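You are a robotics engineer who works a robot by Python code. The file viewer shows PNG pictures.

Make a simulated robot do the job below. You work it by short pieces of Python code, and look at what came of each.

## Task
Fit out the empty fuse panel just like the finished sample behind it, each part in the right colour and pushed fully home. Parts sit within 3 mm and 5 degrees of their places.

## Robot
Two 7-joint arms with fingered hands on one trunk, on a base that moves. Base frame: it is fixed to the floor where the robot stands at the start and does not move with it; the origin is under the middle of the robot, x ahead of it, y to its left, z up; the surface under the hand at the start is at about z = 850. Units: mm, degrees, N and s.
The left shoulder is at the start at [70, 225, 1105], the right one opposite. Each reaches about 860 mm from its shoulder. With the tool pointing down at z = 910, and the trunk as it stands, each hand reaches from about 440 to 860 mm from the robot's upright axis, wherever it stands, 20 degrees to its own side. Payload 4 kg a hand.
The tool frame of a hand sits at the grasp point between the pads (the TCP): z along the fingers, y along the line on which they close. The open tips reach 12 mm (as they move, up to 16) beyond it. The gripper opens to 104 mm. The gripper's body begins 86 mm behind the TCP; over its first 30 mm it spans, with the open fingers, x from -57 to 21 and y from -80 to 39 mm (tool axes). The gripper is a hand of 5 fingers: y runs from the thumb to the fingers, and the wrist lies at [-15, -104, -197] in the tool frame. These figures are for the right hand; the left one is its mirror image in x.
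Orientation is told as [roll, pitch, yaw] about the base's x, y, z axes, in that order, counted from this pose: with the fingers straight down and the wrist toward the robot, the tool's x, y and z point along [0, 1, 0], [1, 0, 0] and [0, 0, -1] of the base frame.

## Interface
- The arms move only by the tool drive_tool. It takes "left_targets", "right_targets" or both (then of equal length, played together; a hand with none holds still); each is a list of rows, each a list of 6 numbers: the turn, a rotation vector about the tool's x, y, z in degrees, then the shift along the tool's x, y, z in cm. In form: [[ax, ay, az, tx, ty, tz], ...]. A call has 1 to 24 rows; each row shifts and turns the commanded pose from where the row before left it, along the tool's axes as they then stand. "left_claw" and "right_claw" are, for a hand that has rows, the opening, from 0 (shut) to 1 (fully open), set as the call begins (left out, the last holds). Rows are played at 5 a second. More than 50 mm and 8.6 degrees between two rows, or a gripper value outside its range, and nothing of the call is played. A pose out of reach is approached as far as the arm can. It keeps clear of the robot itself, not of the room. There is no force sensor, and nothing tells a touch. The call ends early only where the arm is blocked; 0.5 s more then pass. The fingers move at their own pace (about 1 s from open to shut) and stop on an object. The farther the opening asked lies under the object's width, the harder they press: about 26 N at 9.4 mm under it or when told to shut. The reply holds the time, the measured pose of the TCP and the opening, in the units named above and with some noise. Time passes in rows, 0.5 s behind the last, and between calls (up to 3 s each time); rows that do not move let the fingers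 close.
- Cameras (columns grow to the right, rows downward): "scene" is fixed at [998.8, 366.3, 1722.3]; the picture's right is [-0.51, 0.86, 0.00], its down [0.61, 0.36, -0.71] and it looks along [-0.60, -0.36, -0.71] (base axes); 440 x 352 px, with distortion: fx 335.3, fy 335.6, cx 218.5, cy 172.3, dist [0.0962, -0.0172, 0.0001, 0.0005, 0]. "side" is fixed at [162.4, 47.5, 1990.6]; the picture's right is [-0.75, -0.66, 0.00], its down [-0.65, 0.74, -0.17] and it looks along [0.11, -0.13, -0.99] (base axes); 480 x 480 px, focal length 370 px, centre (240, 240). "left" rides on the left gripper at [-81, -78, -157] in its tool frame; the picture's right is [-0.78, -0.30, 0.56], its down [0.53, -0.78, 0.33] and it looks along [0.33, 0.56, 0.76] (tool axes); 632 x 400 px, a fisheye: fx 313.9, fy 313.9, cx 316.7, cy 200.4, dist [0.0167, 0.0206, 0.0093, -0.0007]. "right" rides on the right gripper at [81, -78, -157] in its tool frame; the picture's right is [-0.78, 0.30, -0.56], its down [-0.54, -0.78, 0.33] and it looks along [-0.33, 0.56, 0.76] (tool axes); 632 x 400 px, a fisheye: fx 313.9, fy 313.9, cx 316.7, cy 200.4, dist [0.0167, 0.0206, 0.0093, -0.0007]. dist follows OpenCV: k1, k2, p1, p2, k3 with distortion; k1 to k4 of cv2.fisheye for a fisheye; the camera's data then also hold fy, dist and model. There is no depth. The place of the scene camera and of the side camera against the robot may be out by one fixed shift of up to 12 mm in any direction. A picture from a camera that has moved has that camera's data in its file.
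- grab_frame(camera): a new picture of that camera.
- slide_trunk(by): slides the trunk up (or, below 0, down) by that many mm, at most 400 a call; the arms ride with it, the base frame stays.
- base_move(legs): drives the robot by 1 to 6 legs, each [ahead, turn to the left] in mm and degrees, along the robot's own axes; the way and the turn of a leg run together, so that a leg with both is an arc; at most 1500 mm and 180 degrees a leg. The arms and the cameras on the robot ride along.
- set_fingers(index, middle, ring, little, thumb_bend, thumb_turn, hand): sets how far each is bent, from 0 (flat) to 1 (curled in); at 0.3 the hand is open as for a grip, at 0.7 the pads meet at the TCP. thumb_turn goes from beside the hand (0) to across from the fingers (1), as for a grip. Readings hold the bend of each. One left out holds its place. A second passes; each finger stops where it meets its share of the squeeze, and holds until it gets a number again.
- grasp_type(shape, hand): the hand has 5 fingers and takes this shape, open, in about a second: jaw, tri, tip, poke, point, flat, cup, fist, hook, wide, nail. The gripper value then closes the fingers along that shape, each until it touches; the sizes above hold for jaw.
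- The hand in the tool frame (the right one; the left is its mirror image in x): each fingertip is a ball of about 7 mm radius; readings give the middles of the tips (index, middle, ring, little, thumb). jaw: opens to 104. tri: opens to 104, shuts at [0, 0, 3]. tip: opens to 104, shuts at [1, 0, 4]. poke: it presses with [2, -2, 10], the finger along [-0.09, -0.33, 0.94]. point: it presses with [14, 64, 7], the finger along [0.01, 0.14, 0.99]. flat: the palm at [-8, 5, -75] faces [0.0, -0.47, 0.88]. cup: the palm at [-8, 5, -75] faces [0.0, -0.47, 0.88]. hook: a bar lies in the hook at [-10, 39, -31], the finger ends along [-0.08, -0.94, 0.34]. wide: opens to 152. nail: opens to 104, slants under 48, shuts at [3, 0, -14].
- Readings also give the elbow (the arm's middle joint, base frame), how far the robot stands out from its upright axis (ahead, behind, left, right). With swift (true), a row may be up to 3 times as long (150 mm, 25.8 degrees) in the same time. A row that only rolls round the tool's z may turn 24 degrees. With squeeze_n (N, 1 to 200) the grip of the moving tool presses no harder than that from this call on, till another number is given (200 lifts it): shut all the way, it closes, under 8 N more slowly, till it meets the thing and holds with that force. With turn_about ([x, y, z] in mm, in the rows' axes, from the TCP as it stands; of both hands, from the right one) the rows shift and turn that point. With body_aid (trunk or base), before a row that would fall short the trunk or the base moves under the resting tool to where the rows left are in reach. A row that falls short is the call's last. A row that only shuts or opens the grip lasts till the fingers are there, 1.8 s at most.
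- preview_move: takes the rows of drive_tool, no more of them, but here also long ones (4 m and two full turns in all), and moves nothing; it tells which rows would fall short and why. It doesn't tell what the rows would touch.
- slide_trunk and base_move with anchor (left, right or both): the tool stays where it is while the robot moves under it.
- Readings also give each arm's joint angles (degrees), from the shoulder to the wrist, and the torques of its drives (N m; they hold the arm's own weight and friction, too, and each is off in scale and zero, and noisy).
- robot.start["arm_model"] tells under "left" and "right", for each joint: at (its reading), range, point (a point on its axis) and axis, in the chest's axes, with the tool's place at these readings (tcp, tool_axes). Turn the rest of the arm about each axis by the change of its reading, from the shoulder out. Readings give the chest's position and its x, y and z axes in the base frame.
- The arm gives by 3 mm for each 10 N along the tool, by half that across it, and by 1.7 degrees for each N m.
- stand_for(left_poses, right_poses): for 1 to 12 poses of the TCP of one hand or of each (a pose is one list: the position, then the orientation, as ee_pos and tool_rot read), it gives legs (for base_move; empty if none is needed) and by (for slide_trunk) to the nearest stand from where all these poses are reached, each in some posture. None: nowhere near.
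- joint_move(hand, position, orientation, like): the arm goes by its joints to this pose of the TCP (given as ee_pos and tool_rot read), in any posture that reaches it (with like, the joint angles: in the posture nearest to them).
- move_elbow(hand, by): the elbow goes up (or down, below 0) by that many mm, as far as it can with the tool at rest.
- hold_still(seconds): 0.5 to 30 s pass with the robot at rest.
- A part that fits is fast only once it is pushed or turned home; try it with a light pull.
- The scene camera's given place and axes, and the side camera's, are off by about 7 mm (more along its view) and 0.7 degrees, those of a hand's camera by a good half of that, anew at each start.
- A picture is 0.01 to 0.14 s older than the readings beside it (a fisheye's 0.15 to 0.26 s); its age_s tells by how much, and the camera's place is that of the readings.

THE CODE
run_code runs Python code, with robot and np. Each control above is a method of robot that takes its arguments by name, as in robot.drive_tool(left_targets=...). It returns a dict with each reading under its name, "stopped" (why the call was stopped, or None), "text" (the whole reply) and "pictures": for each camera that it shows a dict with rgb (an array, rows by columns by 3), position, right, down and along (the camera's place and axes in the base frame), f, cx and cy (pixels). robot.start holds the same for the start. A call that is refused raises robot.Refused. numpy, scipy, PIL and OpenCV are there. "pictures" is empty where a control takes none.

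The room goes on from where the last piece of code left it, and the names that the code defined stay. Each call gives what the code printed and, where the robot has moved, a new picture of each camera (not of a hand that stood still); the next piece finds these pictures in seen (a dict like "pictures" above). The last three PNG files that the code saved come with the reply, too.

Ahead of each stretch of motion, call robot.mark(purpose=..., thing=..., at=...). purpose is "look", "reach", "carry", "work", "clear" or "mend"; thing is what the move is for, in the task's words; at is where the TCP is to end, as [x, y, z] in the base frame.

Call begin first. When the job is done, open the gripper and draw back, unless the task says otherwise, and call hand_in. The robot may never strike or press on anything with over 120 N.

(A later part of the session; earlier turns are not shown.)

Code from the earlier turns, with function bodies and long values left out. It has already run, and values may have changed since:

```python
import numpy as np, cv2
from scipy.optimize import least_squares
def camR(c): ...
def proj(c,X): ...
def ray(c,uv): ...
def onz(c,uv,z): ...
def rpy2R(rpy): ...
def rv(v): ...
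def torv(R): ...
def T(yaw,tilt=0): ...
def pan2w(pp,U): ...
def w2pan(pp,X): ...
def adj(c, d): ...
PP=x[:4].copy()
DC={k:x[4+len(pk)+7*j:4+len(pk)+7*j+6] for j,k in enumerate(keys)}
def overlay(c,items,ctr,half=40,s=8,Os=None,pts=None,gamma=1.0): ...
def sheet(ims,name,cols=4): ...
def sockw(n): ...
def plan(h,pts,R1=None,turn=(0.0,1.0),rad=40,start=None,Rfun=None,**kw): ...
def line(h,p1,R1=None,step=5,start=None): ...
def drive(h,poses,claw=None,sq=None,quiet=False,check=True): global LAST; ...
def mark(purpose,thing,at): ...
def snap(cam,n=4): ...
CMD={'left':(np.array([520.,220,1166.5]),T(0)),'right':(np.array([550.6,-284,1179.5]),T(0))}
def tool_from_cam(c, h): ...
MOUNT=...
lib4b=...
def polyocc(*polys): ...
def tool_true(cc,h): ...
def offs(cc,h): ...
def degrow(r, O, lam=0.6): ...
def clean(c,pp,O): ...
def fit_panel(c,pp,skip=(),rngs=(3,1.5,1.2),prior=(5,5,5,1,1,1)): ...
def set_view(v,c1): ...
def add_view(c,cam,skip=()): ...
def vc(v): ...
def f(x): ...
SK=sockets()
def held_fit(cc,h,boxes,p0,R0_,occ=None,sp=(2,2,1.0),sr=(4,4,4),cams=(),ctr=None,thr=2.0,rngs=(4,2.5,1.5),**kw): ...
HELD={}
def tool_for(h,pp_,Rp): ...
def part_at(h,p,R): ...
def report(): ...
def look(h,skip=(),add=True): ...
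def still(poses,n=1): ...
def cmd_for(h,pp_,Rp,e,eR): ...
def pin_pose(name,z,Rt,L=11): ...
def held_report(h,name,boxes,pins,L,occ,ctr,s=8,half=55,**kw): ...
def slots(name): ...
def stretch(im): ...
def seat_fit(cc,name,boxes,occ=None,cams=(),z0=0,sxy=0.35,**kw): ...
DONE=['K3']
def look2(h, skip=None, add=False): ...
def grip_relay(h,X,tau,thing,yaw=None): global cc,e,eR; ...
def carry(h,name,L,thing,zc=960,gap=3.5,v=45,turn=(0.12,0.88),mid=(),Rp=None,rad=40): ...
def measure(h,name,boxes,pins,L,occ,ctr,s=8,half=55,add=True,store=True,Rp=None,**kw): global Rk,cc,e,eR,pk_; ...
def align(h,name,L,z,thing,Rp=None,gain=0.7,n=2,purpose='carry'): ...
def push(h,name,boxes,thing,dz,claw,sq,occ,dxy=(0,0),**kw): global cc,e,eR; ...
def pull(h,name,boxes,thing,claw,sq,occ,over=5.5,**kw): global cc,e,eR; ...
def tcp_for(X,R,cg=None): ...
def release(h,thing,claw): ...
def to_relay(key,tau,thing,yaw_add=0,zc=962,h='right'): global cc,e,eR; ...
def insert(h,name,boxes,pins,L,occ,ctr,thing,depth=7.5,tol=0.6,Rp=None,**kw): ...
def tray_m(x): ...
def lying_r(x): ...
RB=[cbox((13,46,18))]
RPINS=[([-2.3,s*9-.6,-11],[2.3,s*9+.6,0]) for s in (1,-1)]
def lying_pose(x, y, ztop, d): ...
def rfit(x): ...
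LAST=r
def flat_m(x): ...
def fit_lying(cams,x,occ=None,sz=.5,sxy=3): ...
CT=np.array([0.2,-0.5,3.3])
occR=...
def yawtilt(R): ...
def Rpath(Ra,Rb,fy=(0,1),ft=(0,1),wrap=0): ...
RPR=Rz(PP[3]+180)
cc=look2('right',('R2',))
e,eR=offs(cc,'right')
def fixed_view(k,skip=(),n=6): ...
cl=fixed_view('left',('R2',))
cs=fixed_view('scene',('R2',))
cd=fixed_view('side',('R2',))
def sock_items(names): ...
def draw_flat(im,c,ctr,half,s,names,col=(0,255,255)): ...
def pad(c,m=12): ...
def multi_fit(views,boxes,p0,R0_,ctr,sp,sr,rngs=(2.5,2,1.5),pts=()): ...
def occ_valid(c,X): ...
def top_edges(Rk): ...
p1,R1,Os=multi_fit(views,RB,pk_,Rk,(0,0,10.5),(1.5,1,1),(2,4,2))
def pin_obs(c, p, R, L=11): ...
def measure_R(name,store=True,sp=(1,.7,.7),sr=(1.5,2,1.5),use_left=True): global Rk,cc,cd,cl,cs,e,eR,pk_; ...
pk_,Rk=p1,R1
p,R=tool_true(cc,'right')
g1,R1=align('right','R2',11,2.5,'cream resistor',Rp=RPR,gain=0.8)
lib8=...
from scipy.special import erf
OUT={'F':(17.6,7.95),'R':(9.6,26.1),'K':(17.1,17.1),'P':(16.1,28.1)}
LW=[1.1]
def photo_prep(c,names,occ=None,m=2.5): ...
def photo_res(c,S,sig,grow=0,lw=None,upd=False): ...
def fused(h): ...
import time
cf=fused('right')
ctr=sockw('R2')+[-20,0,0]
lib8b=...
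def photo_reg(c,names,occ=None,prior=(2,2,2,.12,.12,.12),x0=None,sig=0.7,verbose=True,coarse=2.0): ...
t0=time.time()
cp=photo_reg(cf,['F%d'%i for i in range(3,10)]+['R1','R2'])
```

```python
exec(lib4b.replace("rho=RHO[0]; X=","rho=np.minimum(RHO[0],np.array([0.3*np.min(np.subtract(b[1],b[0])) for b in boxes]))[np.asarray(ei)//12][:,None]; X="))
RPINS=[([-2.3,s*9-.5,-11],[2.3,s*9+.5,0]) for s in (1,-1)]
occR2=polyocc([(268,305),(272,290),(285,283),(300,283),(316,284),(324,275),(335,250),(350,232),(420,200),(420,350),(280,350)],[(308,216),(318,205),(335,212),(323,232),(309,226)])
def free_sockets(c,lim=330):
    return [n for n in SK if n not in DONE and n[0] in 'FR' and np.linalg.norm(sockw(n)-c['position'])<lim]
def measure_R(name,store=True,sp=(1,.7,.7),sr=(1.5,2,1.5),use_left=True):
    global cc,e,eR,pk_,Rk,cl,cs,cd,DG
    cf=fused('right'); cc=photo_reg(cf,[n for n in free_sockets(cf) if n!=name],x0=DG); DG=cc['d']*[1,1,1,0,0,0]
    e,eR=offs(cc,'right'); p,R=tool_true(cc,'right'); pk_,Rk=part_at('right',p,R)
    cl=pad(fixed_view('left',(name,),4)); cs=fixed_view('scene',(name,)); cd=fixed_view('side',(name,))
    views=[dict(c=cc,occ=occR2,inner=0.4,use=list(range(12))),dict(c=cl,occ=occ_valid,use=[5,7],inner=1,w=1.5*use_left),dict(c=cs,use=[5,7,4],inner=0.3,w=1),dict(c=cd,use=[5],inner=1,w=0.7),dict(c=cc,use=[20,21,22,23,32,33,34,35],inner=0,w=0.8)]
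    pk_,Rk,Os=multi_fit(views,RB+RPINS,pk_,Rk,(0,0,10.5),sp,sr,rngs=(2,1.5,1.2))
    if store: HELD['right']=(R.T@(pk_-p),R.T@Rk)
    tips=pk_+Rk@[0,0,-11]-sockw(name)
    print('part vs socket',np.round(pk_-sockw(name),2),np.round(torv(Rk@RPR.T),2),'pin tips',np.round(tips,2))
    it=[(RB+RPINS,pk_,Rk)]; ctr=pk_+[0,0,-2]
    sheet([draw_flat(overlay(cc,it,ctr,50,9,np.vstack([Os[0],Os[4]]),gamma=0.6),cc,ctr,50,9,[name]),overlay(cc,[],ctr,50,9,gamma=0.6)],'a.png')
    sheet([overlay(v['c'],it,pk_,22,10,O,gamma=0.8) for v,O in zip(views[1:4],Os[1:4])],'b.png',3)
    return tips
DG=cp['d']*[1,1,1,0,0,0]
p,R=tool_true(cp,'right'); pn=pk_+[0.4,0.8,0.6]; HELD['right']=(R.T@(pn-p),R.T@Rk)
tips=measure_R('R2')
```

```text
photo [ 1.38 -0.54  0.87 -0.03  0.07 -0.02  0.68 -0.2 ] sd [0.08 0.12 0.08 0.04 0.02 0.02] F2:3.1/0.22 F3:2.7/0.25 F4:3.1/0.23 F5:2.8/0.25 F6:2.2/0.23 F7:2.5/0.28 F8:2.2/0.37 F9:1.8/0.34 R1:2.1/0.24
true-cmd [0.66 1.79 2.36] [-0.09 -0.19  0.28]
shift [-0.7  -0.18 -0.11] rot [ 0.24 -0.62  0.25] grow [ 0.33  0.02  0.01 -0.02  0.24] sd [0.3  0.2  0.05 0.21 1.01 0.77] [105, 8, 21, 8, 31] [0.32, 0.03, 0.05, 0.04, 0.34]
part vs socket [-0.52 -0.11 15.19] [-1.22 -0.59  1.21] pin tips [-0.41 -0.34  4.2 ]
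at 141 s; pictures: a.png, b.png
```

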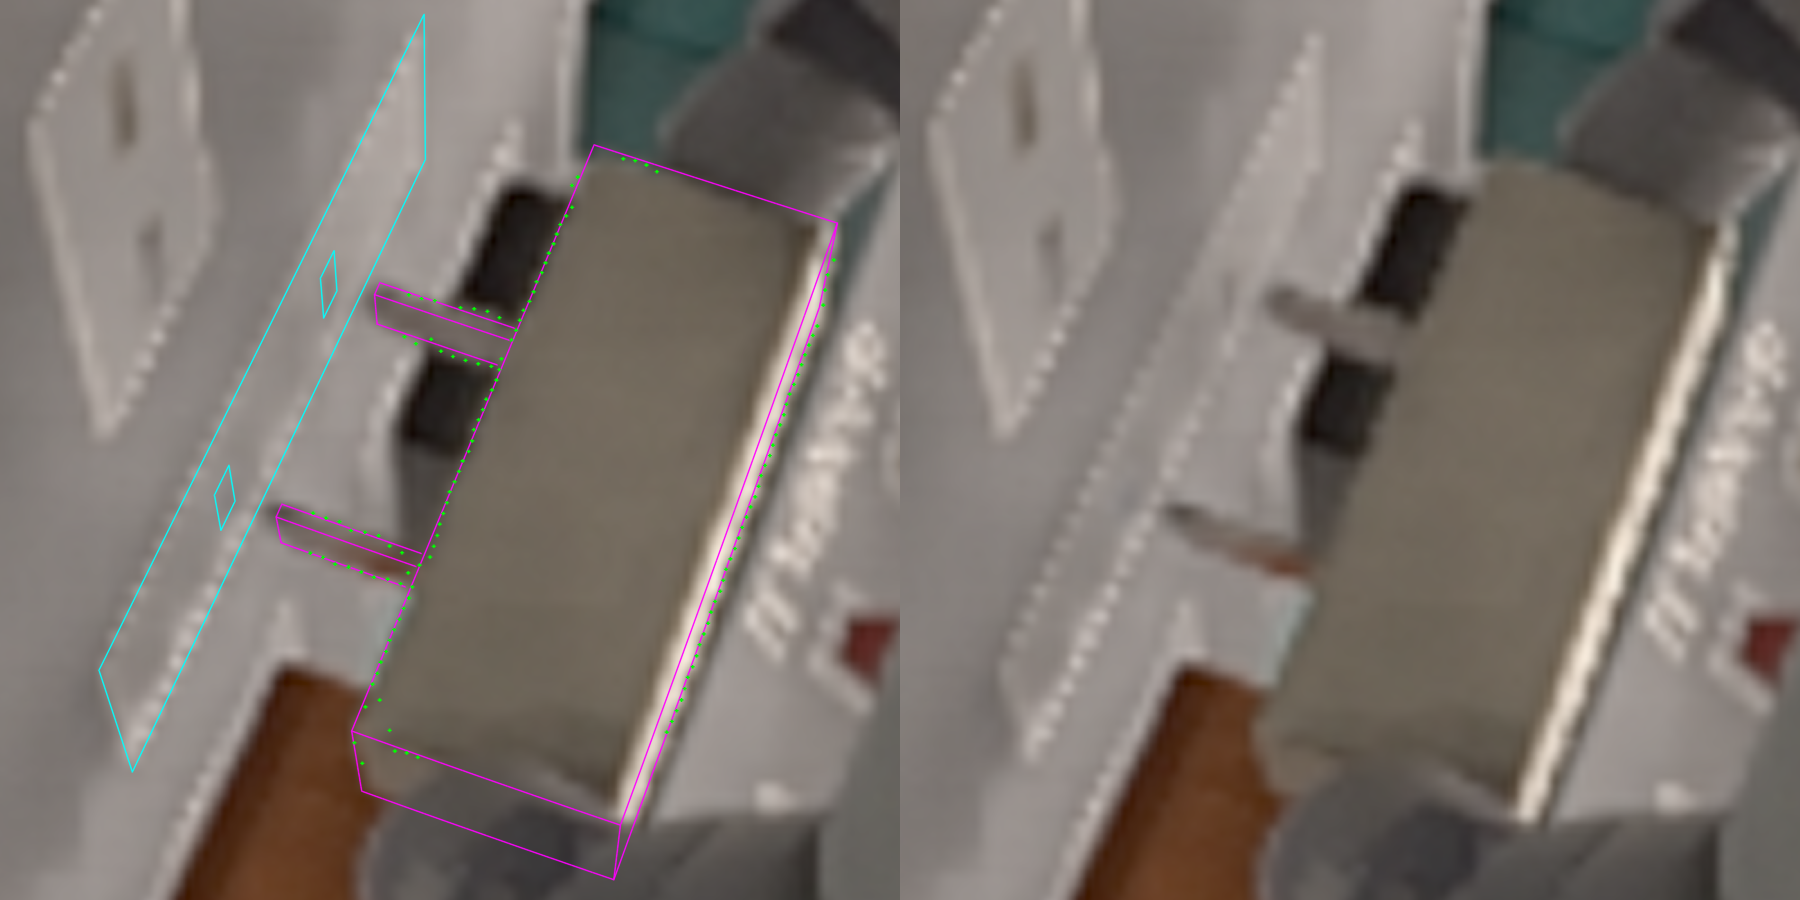

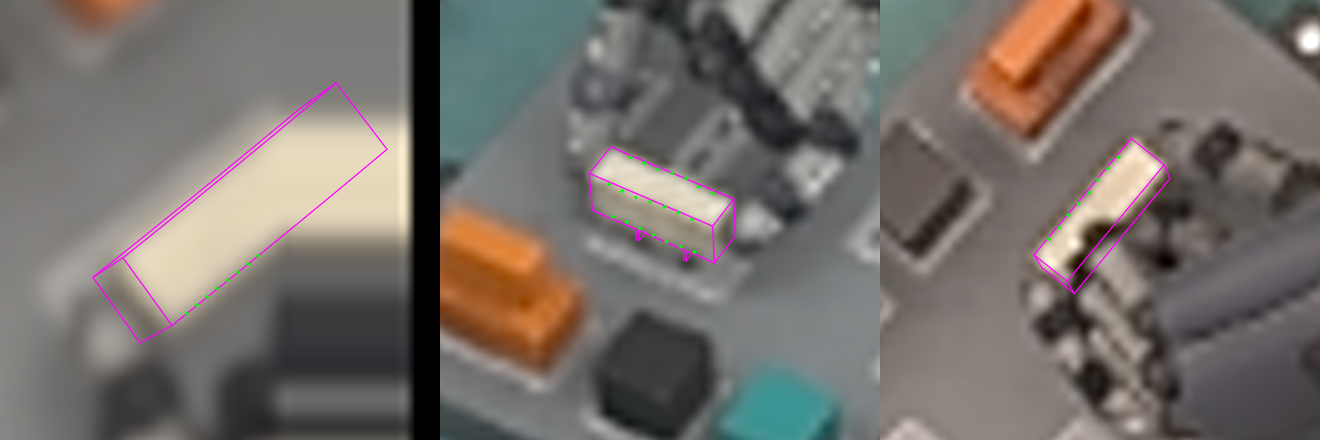

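```python
g1,R1=align('right','R2',11,1.2,'cream resistor',Rp=RPR,gain=0.8,purpose='work'); g2=g1+[0,0,-6.5]; mark('work','cream resistor',g2)
r=drive('right',still([(g1,R1)]+line('right',g2,R1,step=2.2,start=(g1,R1)),1)); print(r['right_fingertips'],r['right_joint torques'])
tips=measure_R('R2',store=False,sp=(1,1,2),sr=(2,4,2))
```

```text
right t 141.8 stop None pos [422.7 -81.  894.8] d [-0.8  2.   1.6] dR [-0.1 -0.1  0.2] open 40.9 q [  55.   54. -106.  132.  -26.  -44.   16.] chest 1233.5
[[-0.5, 27.0, 4.6], [-8.9, -2.9, -57.2], [-23.9, -3.9, -64.3], [-37.0, -6.7, -69.3], [-1.3, -30.2, 3.3]] [5.63, 3.34, 2.97, 2.14, 0.18, -0.15, 0.06]
photo [ 1.42  0.63 -0.11 -0.02  0.08 -0.03  0.72 -0.21] sd [0.1  0.17 0.11 0.06 0.03 0.02] F2:3.3/0.26 F3:3.3/0.26 F4:3.8/0.26 F5:4.0/0.24 F6:2.8/0.23 F7:2.8/0.34 F8:3.2/0.39 F9:1.9/0.31 R1:2.3/0.26
true-cmd [-0.6   1.39  4.53] [-0.13 -0.24  0.31]
shift [-0.08 -0.09  0.06] rot [-0.79  1.2  -0.07] grow [-0.08  0.21 -0.07  0.13  0.26] sd [0.18 0.21 0.06 0.24 1.19 0.64] [91, 24, 18, 8, 30] [0.12, 0.22, 0.07, 0.29, 0.37]
part vs socket [-1.57 -0.6   7.93] [-1.07  1.04  0.21] pin tips [-1.77 -0.8  -3.06]
at 142 s; pictures: scene, right, side, a.png, b.png
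```

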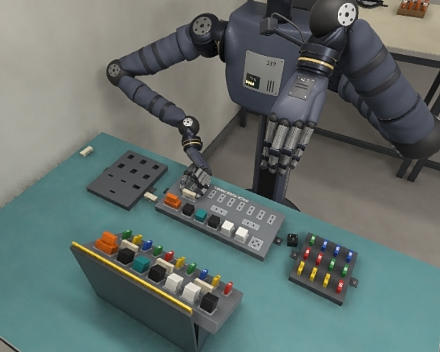

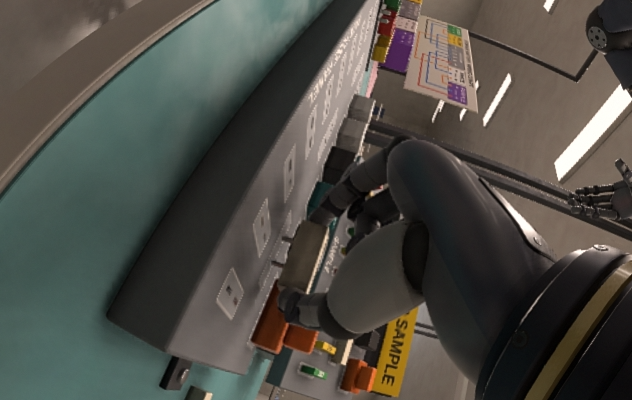

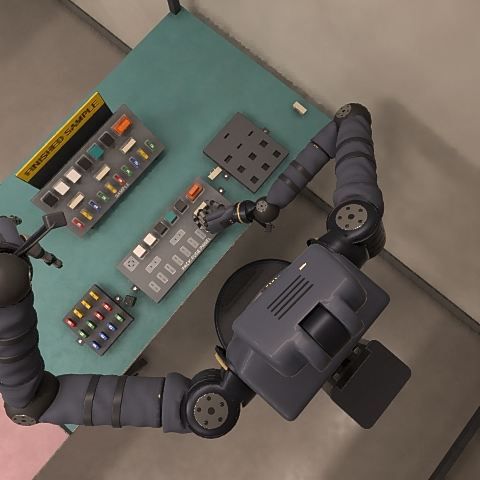

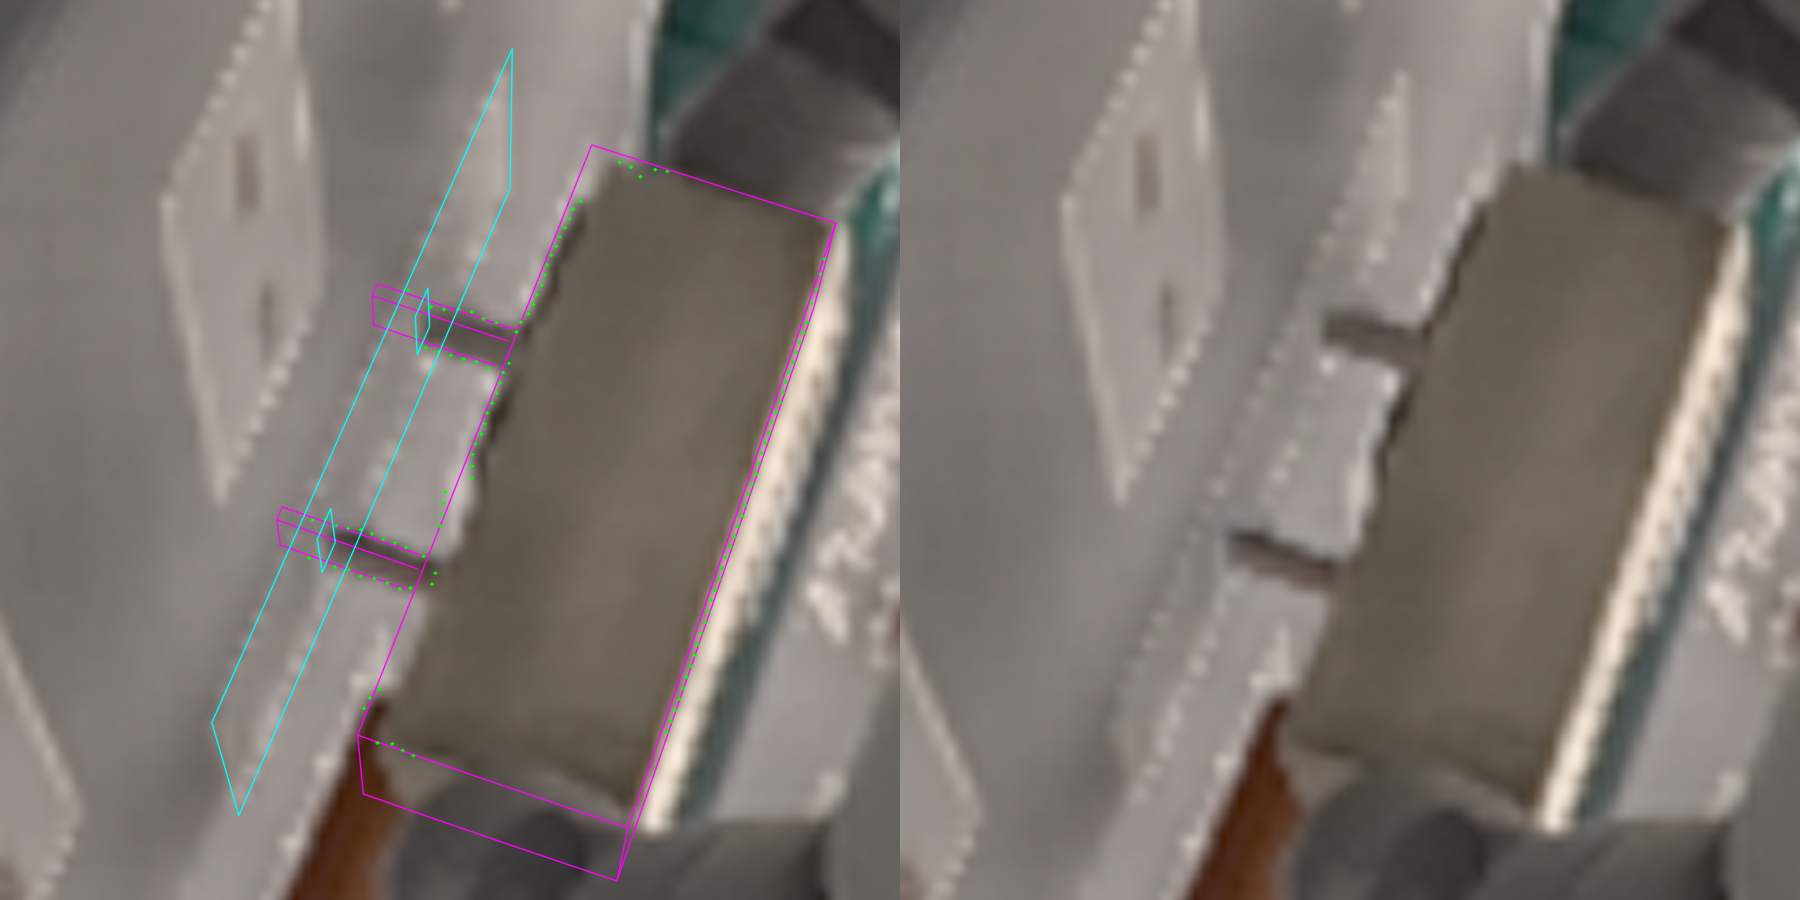

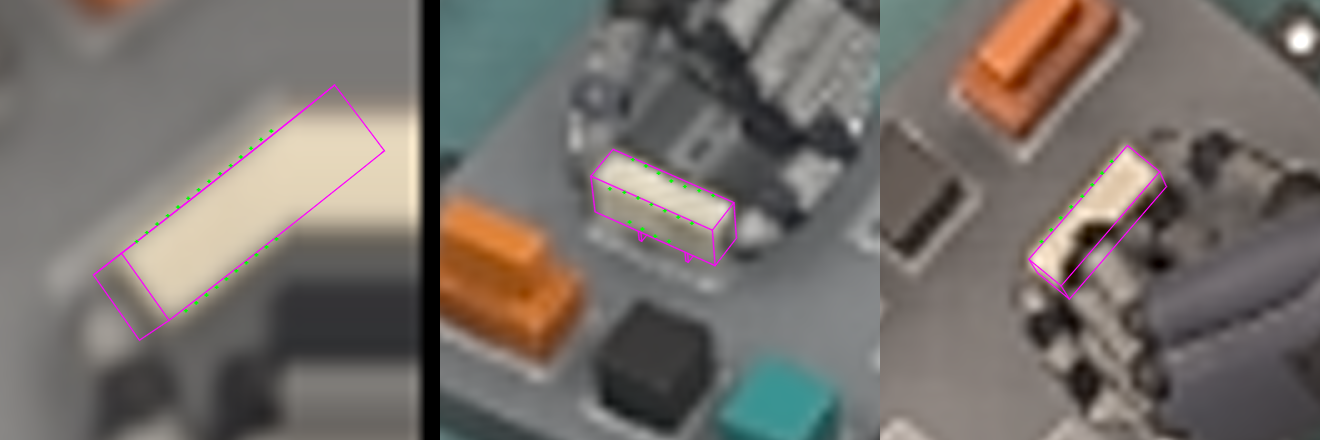

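```python
views=[dict(c=cc,occ=occR2,inner=0.4,use=list(range(12))),dict(c=cl,occ=occ_valid,use=[5,7],inner=1,w=1.5),dict(c=cs,use=[5,7,4],inner=0.3,w=1),dict(c=cd,use=[5],inner=1,w=0.7),dict(c=cc,use=[20,21,22,23,32,33,34,35],inner=0,w=0.8)]
for t0 in (-2,-6):
    R_=rv([0,t0,0])@Rk; p_=sockw('R2')+[-0.3,0,8.8]
    p1,R1,Os=multi_fit(views,RB+RPINS,p_,R_,(0,0,10.5),(1,1,1),(2,4,2),rngs=(1.5,1.5,1.2))
    print('part vs socket',np.round(p1-sockw('R2'),2),np.round(torv(R1@RPR.T),2),'pin tips',np.round(p1+R1@[0,0,-11]-sockw('R2'),2))
it=[(RB+RPINS,p1,R1)]; ctr=p1+[0,0,-2]
sheet([draw_flat(overlay(cc,it,ctr,50,9,np.vstack([Os[0],Os[4]]),gamma=0.6),cc,ctr,50,9,['R2'])],'a.png')
```

```text
shift [-0.47  0.5   0.16] rot [-1.23 -3.3   0.09] grow [ 0.34  0.16 -0.12  0.11  0.28] sd [0.32 0.19 0.06 0.29 0.73 0.82] [117, 10, 19, 8, 32] [0.31, 0.18, 0.16, 0.22, 0.35]
part vs socket [-0.17  0.28  9.  ] [-2.31 -4.26  0.26] pin tips [ 0.65 -0.16 -1.97]
shift [0.66 0.58 0.19] rot [-0.85  0.59  0.56] grow [ 0.42  0.36 -0.12  0.05  0.3 ] sd [0.16 0.15 0.05 0.27 0.69 0.64] [127, 24, 18, 8, 30] [0.3, 0.37, 0.14, 0.1, 0.37]
part vs socket [0.25 0.44 8.99] [-1.9  -4.38  0.76] pin tips [ 1.09  0.08 -1.98]
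at 142 s; pictures: a.png
```

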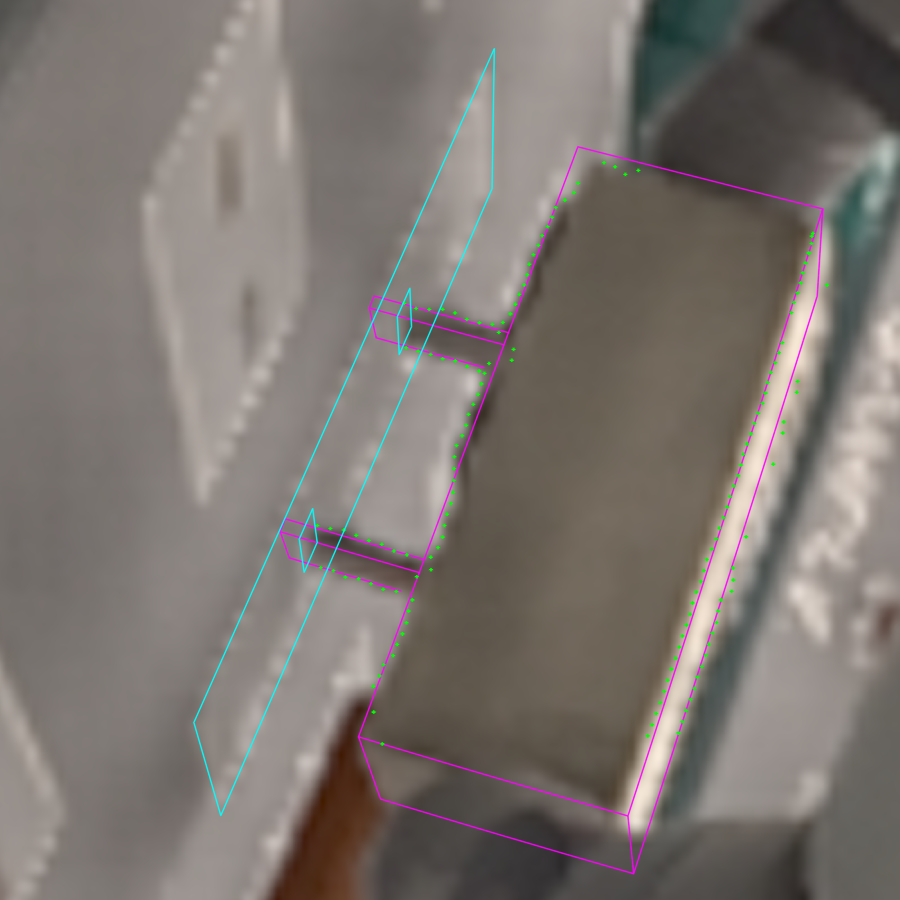

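```python
def state_R(name,z0,show_=True):
    global cc,e,eR,DG,cl,cs,cd
    cf=fused('right'); cc=photo_reg(cf,[n for n in free_sockets(cf) if n!=name],x0=DG,verbose=False); DG=cc['d']*[1,1,1,0,0,0]
    e,eR=offs(cc,'right')
    cl=pad(fixed_view('left',(name,),4)); cs=fixed_view('scene',(name,)); cd=fixed_view('side',(name,))
    p,R=tool_true(cc,'right'); zz=part_at('right',p,R)[0][2]-PP[2]+z0
    views=[dict(c=cc,occ=occR2,inner=0.4,use=list(range(12))),dict(c=cl,occ=occ_valid,use=[5,7],inner=1,w=1.5),dict(c=cs,use=[5,7],inner=0.3,w=1),dict(c=cd,use=[5],inner=1,w=0.7)]
    p1,R1,Os=multi_fit(views,RB,sockw(name)+[0,0,max(zz,0)],RPR,(0,0,0),(.5,.4,2),(2,3,1.5),rngs=(3,2,1.2))
    print('part vs socket',np.round(p1-sockw(name),2),np.round(torv(R1@RPR.T),2),'slip',round(p1[2]-PP[2]-zz+z0,1))
    it=[(RB+RPINS,p1,R1)]; ctr=p1+[0,0,4]
    sheet([draw_flat(overlay(cc,it,ctr,55,8,Os[0],gamma=0.6),cc,ctr,55,8,[name]),overlay(cc,[],ctr,55,8,gamma=0.6)],'a.png')
    return p1-sockw(name)
g=CMD['right'][0]+[1.3,-0.5,-6]; mark('work','cream resistor',g)
g0=CMD['right'][0]+[1.3,-0.5,-0.5]; Rc=CMD['right'][1]
r=drive('right',still([(g0,Rc)]+line('right',g,Rc,step=2,start=(g0,Rc)),1),claw=36,sq=14); print(r['right_fingertips'],r['right_joint torques'])
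state_R('R2',1.5)
```

```text
right t 143.3 stop None pos [423.7 -81.4 891.1] d [-1.1  2.1  3.9] dR [-0.1 -0.4  0.3] open 40.6 q [  54.   54. -105.  131.  -27.  -43.   16.] chest 1233.4
[[-0.9, 26.7, 2.8], [-9.0, -2.8, -57.6], [-24.7, -3.1, -65.2], [-36.1, -4.8, -70.2], [-2.2, -29.5, 3.8]] [5.11, 3.05, 2.24, 1.38, 0.65, -0.19, 0.05]
true-cmd [-0.64  1.5   5.59] [-0.06 -0.47  0.31]
shift [ 0.16 -0.05  1.25] rot [-0.6   0.5   0.27] grow [ 0.25 -0.01  0.02  0.07] sd [0.34 0.23 0.04 0.19 1.06 0.86] [101, 11, 14, 8] [0.27, 0.03, 0.08, 0.15]
part vs socket [ 0.16 -0.05  5.7 ] [-0.6   0.5   0.27] slip 2.7
at 143 s; pictures: scene, right, side, a.png
```

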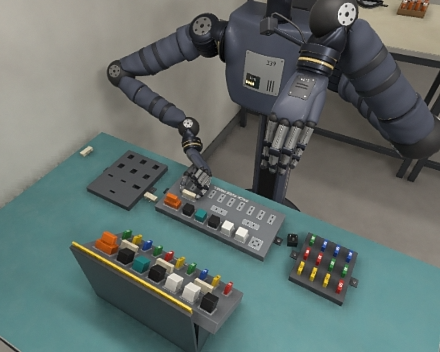

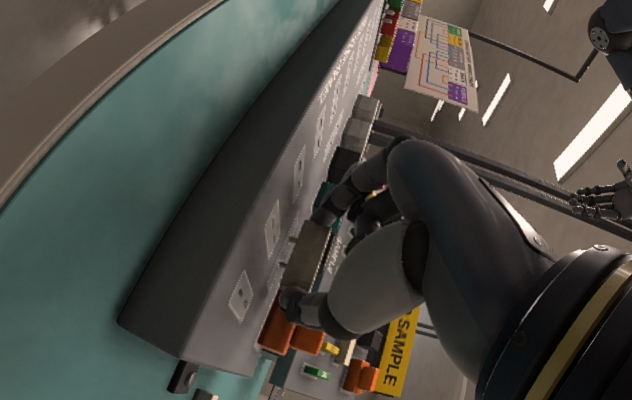

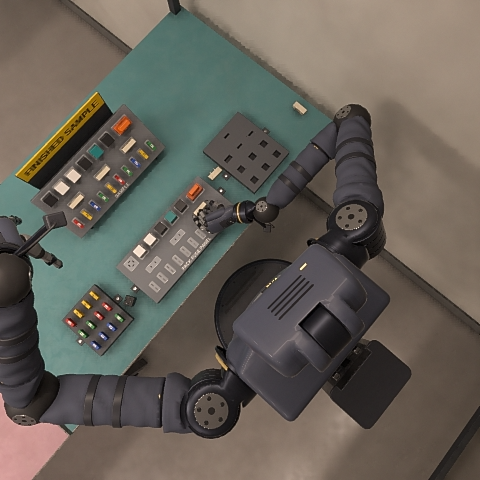

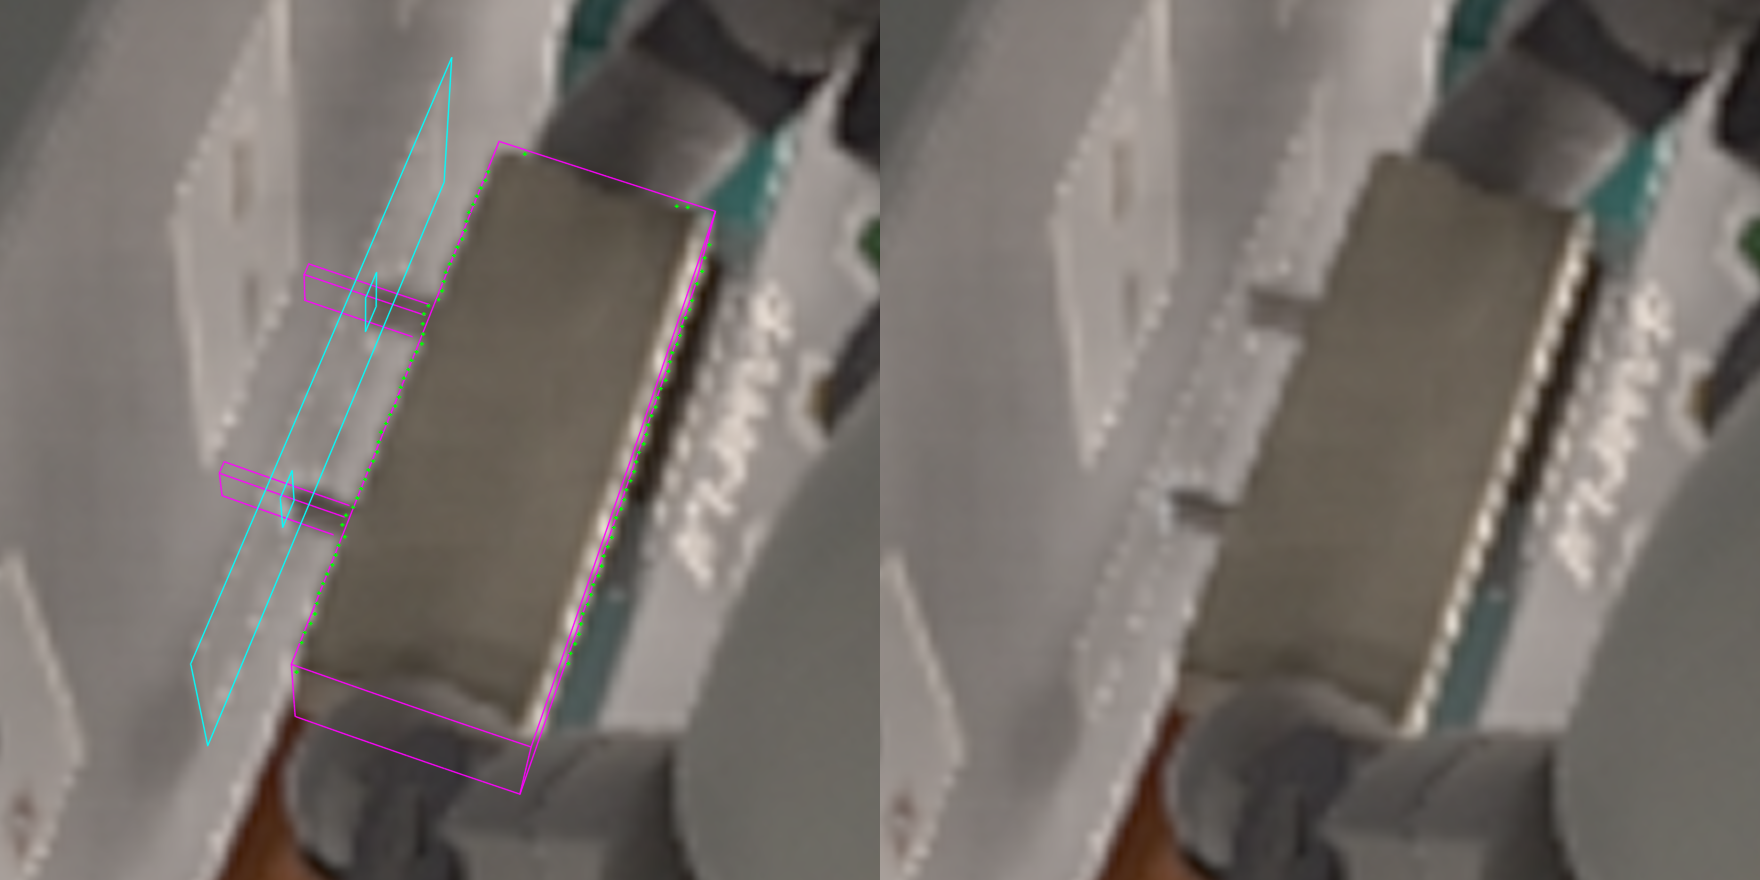

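```python
g=CMD['right'][0]+[0.3,-0.3,-11]; mark('work','cream resistor',g)
r=drive('right',still(line('right',g,step=2.3),1),claw=33,sq=22); print(r['right_fingertips'],r['right_joint torques'])
state_R('R2',3.5)
```

```text
right t 145.0 stop None pos [423.2 -82.4 884.5] d [-1.9  1.4  8.3] dR [ 0.2 -0.7  0.2] open 39.0 q [  53.   54. -105.  130.  -29.  -42.   17.] chest 1233.8
[[-0.9, 26.7, 2.8], [-9.0, -2.8, -57.6], [-24.7, -3.1, -65.2], [-36.1, -4.8, -70.2], [-2.2, -29.5, 3.8]] [2.86, 3.32, -0.11, -0.47, 1.84, -0.07, 0.21]
true-cmd [-0.93  2.08  9.35] [ 0.1  -0.82  0.37]
shift [ 0.16 -0.25  0.22] rot [ 0.1  -0.44  0.71] grow [0.08 0.04 0.03 0.02] sd [0.35 0.24 0.04 0.19 1.09 0.82] [100, 12, 14, 8] [0.1, 0.05, 0.07, 0.04]
part vs socket [ 0.16 -0.25  0.22] [ 0.1  -0.44  0.71] slip 4.5
at 145 s; pictures: scene, right, side, a.png
```

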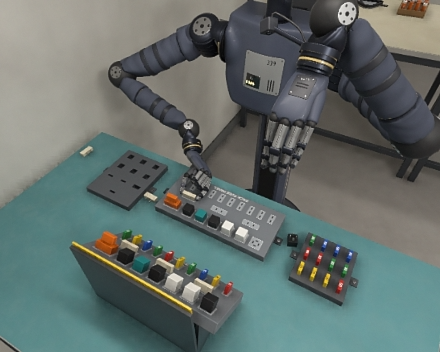

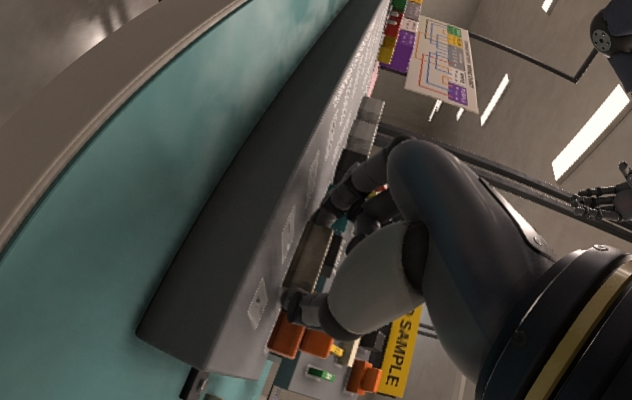

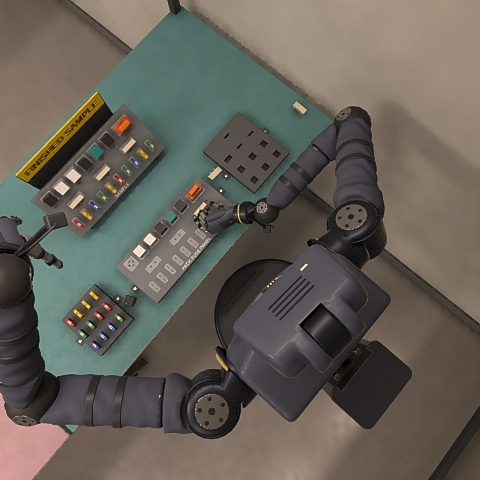

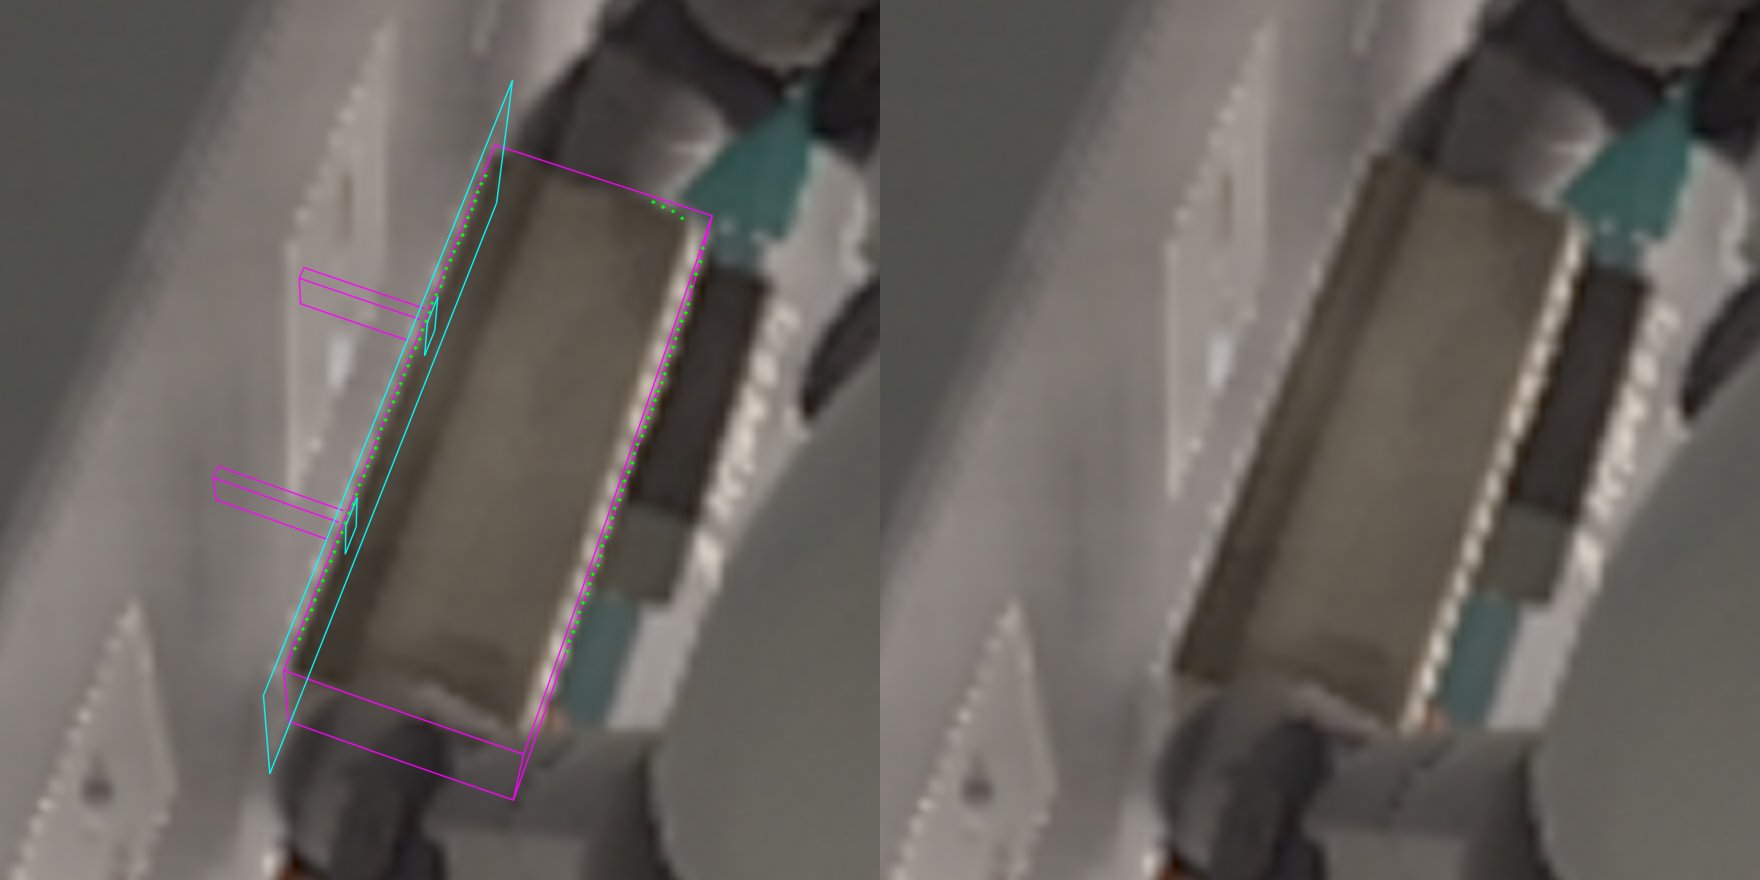

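```python
g=CMD['right'][0]+[0,0,-3]; mark('work','cream resistor',g)
r=drive('right',still(line('right',g,step=3),1)); print(r['right_joint torques'])
state_R('R2',4)
g=CMD['right'][0]+[0,0,e[2]-2.3+7]; mark('work','cream resistor',g)
r=drive('right',still(line('right',g,step=4.5),1),claw=38,sq=9); print(r['right_joint torques'])
state_R('R2',-10)
```

```text
right t 145.6 stop None pos [422.5 -82.  884. ] d [-2.6  1.8 10.8] dR [ 0.2 -1.   0.2] open 39.0 q [  52.   54. -105.  130.  -30.  -42.   18.] chest 1233.8
[0.8, 3.95, -1.28, -1.48, 2.28, 0.39, 0.24]
true-cmd [-1.37  2.07 11.66] [ 0.07 -0.96  0.3 ]
shift [-0.05  0.21  0.2 ] rot [ 0.05 -0.13  0.29] grow [ 0.05 -0.03  0.03  0.04] sd [0.43 0.27 0.19 0.23 1.75 0.85] [58, 12, 14, 8] [0.09, 0.03, 0.07, 0.08]
part vs socket [-0.05  0.21  0.2 ] [ 0.05 -0.13  0.29] slip 5.1
right t 146.9 stop None pos [424.3 -82.6 887.6] d [-0.8  1.2 -1.9] dR [-0.2  0.2  0.4] open 40.8 q [  54.   54. -105.  131.  -26.  -42.   16.] chest 1235.3
[10.65, 3.32, 6.35, 4.04, -1.38, -0.62, -0.25]
true-cmd [-0.09  1.17 -0.61] [-0.19  0.22  0.43]
shift [ 0.22 -0.35  0.29] rot [0.21 0.31 0.36] grow [0.13 0.01 0.06 0.05] sd [0.33 0.22 0.05 0.19 1.   0.75] [106, 11, 14, 8] [0.14, 0.02, 0.06, 0.12]
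part vs socket [ 0.22 -0.35  0.29] [0.21 0.31 0.36] slip 1.2
at 147 s; pictures: scene, right, side, a.png
```

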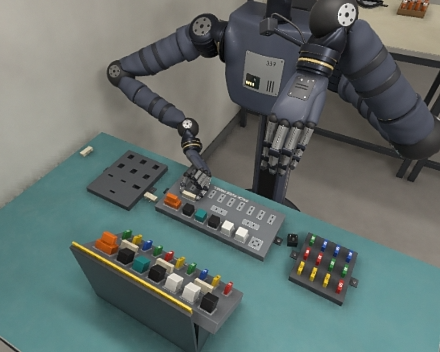

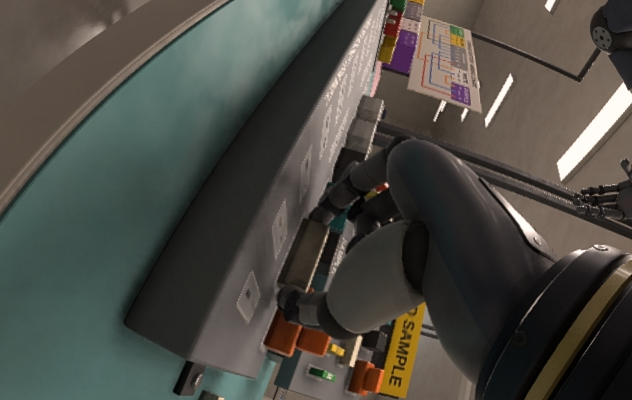

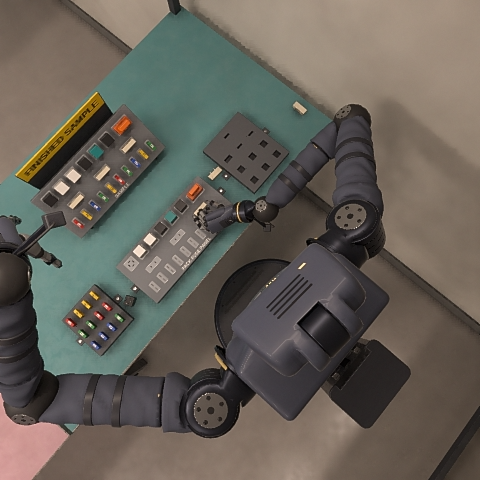

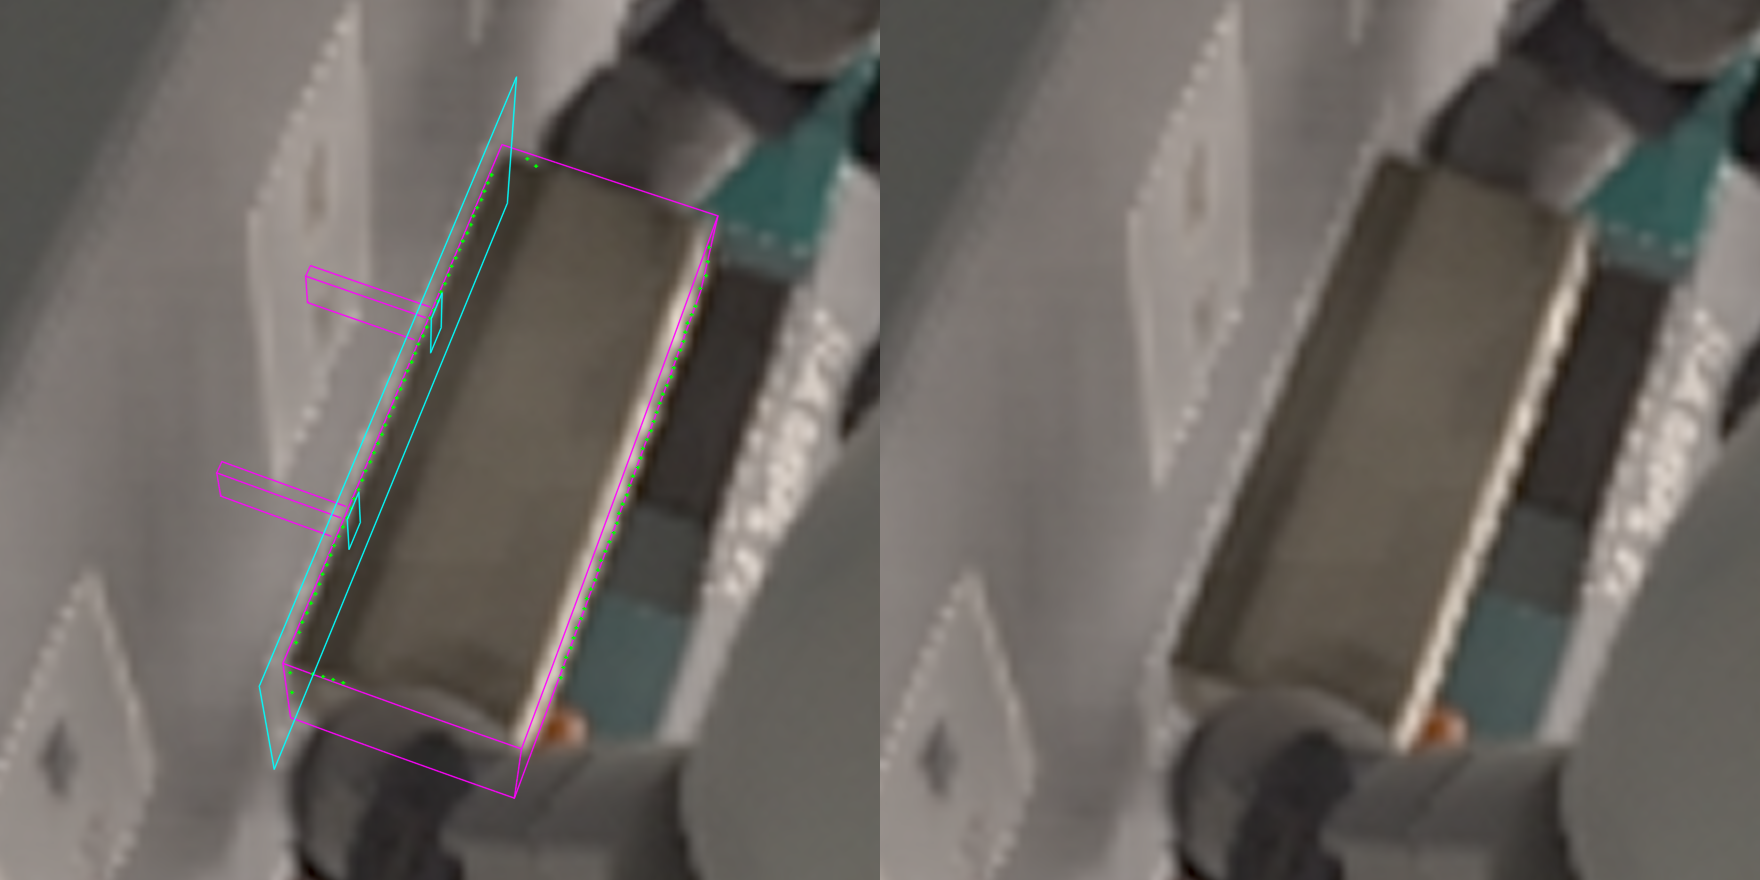

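```python
DONE.append('R2')
p=CMD['right'][0]+[0,0,-2]; mark('clear','cream resistor',p+[0,0,50]); drive('right',[(p,CMD['right'][1])]*2,claw=56,quiet=True)
x=np.array([480.0,-204.5,865.3,-2.0]); pp_,Rp=lying_pose(*x)
Rg=T(x[3],-5); hv=tcp_for(pp_+Rp@[1.5,0,9],Rg,CT)+[0,0,35]; mark('reach','cream resistor',hv)
ps=still(plan('right',[[p[0],p[1],950],[hv[0],hv[1],960],hv],Rg,turn=(0.2,0.85),Rfun=Rpath(CMD['right'][1],Rg),rad=(25,35),v=40,w=8,v1=5),2)
print(len(ps)); r=drive('right',ps); print(r['right_fingertips'])
cc=look2('right'); e,eR=offs(cc,'right')
X,Os=fit_lying([cc],x,occR,sz=.4); pp_,Rp=lying_pose(*X)
sheet([overlay(cc,[(RB+RPINS,pp_,Rp)],X[:3],70,6,Os[0])],'a.png')
```

```text
20
right t 151.9 stop None pos [ 480.3 -202.8  900. ] d [-0.2  1.6  1.4] dR [-0.  -0.1  0.1] open 56.2 q [ 55.  54. -77. 124.  27. -80.  73.] chest 1235.4
[[-0.6, 34.6, 4.5], [-8.3, -4.2, -47.6], [-25.0, -6.9, -54.8], [-36.7, -8.0, -61.9], [-0.1, -36.4, 2.6]]
true-cmd [0.22 1.25 2.25] [ 0.   -0.13  0.14]
lying [ 480.27 -204.81  865.06   -1.93] [0.14 0.18 0.33 0.23] 0.05 [127]
at 152 s; pictures: scene, right, side, a.png
```

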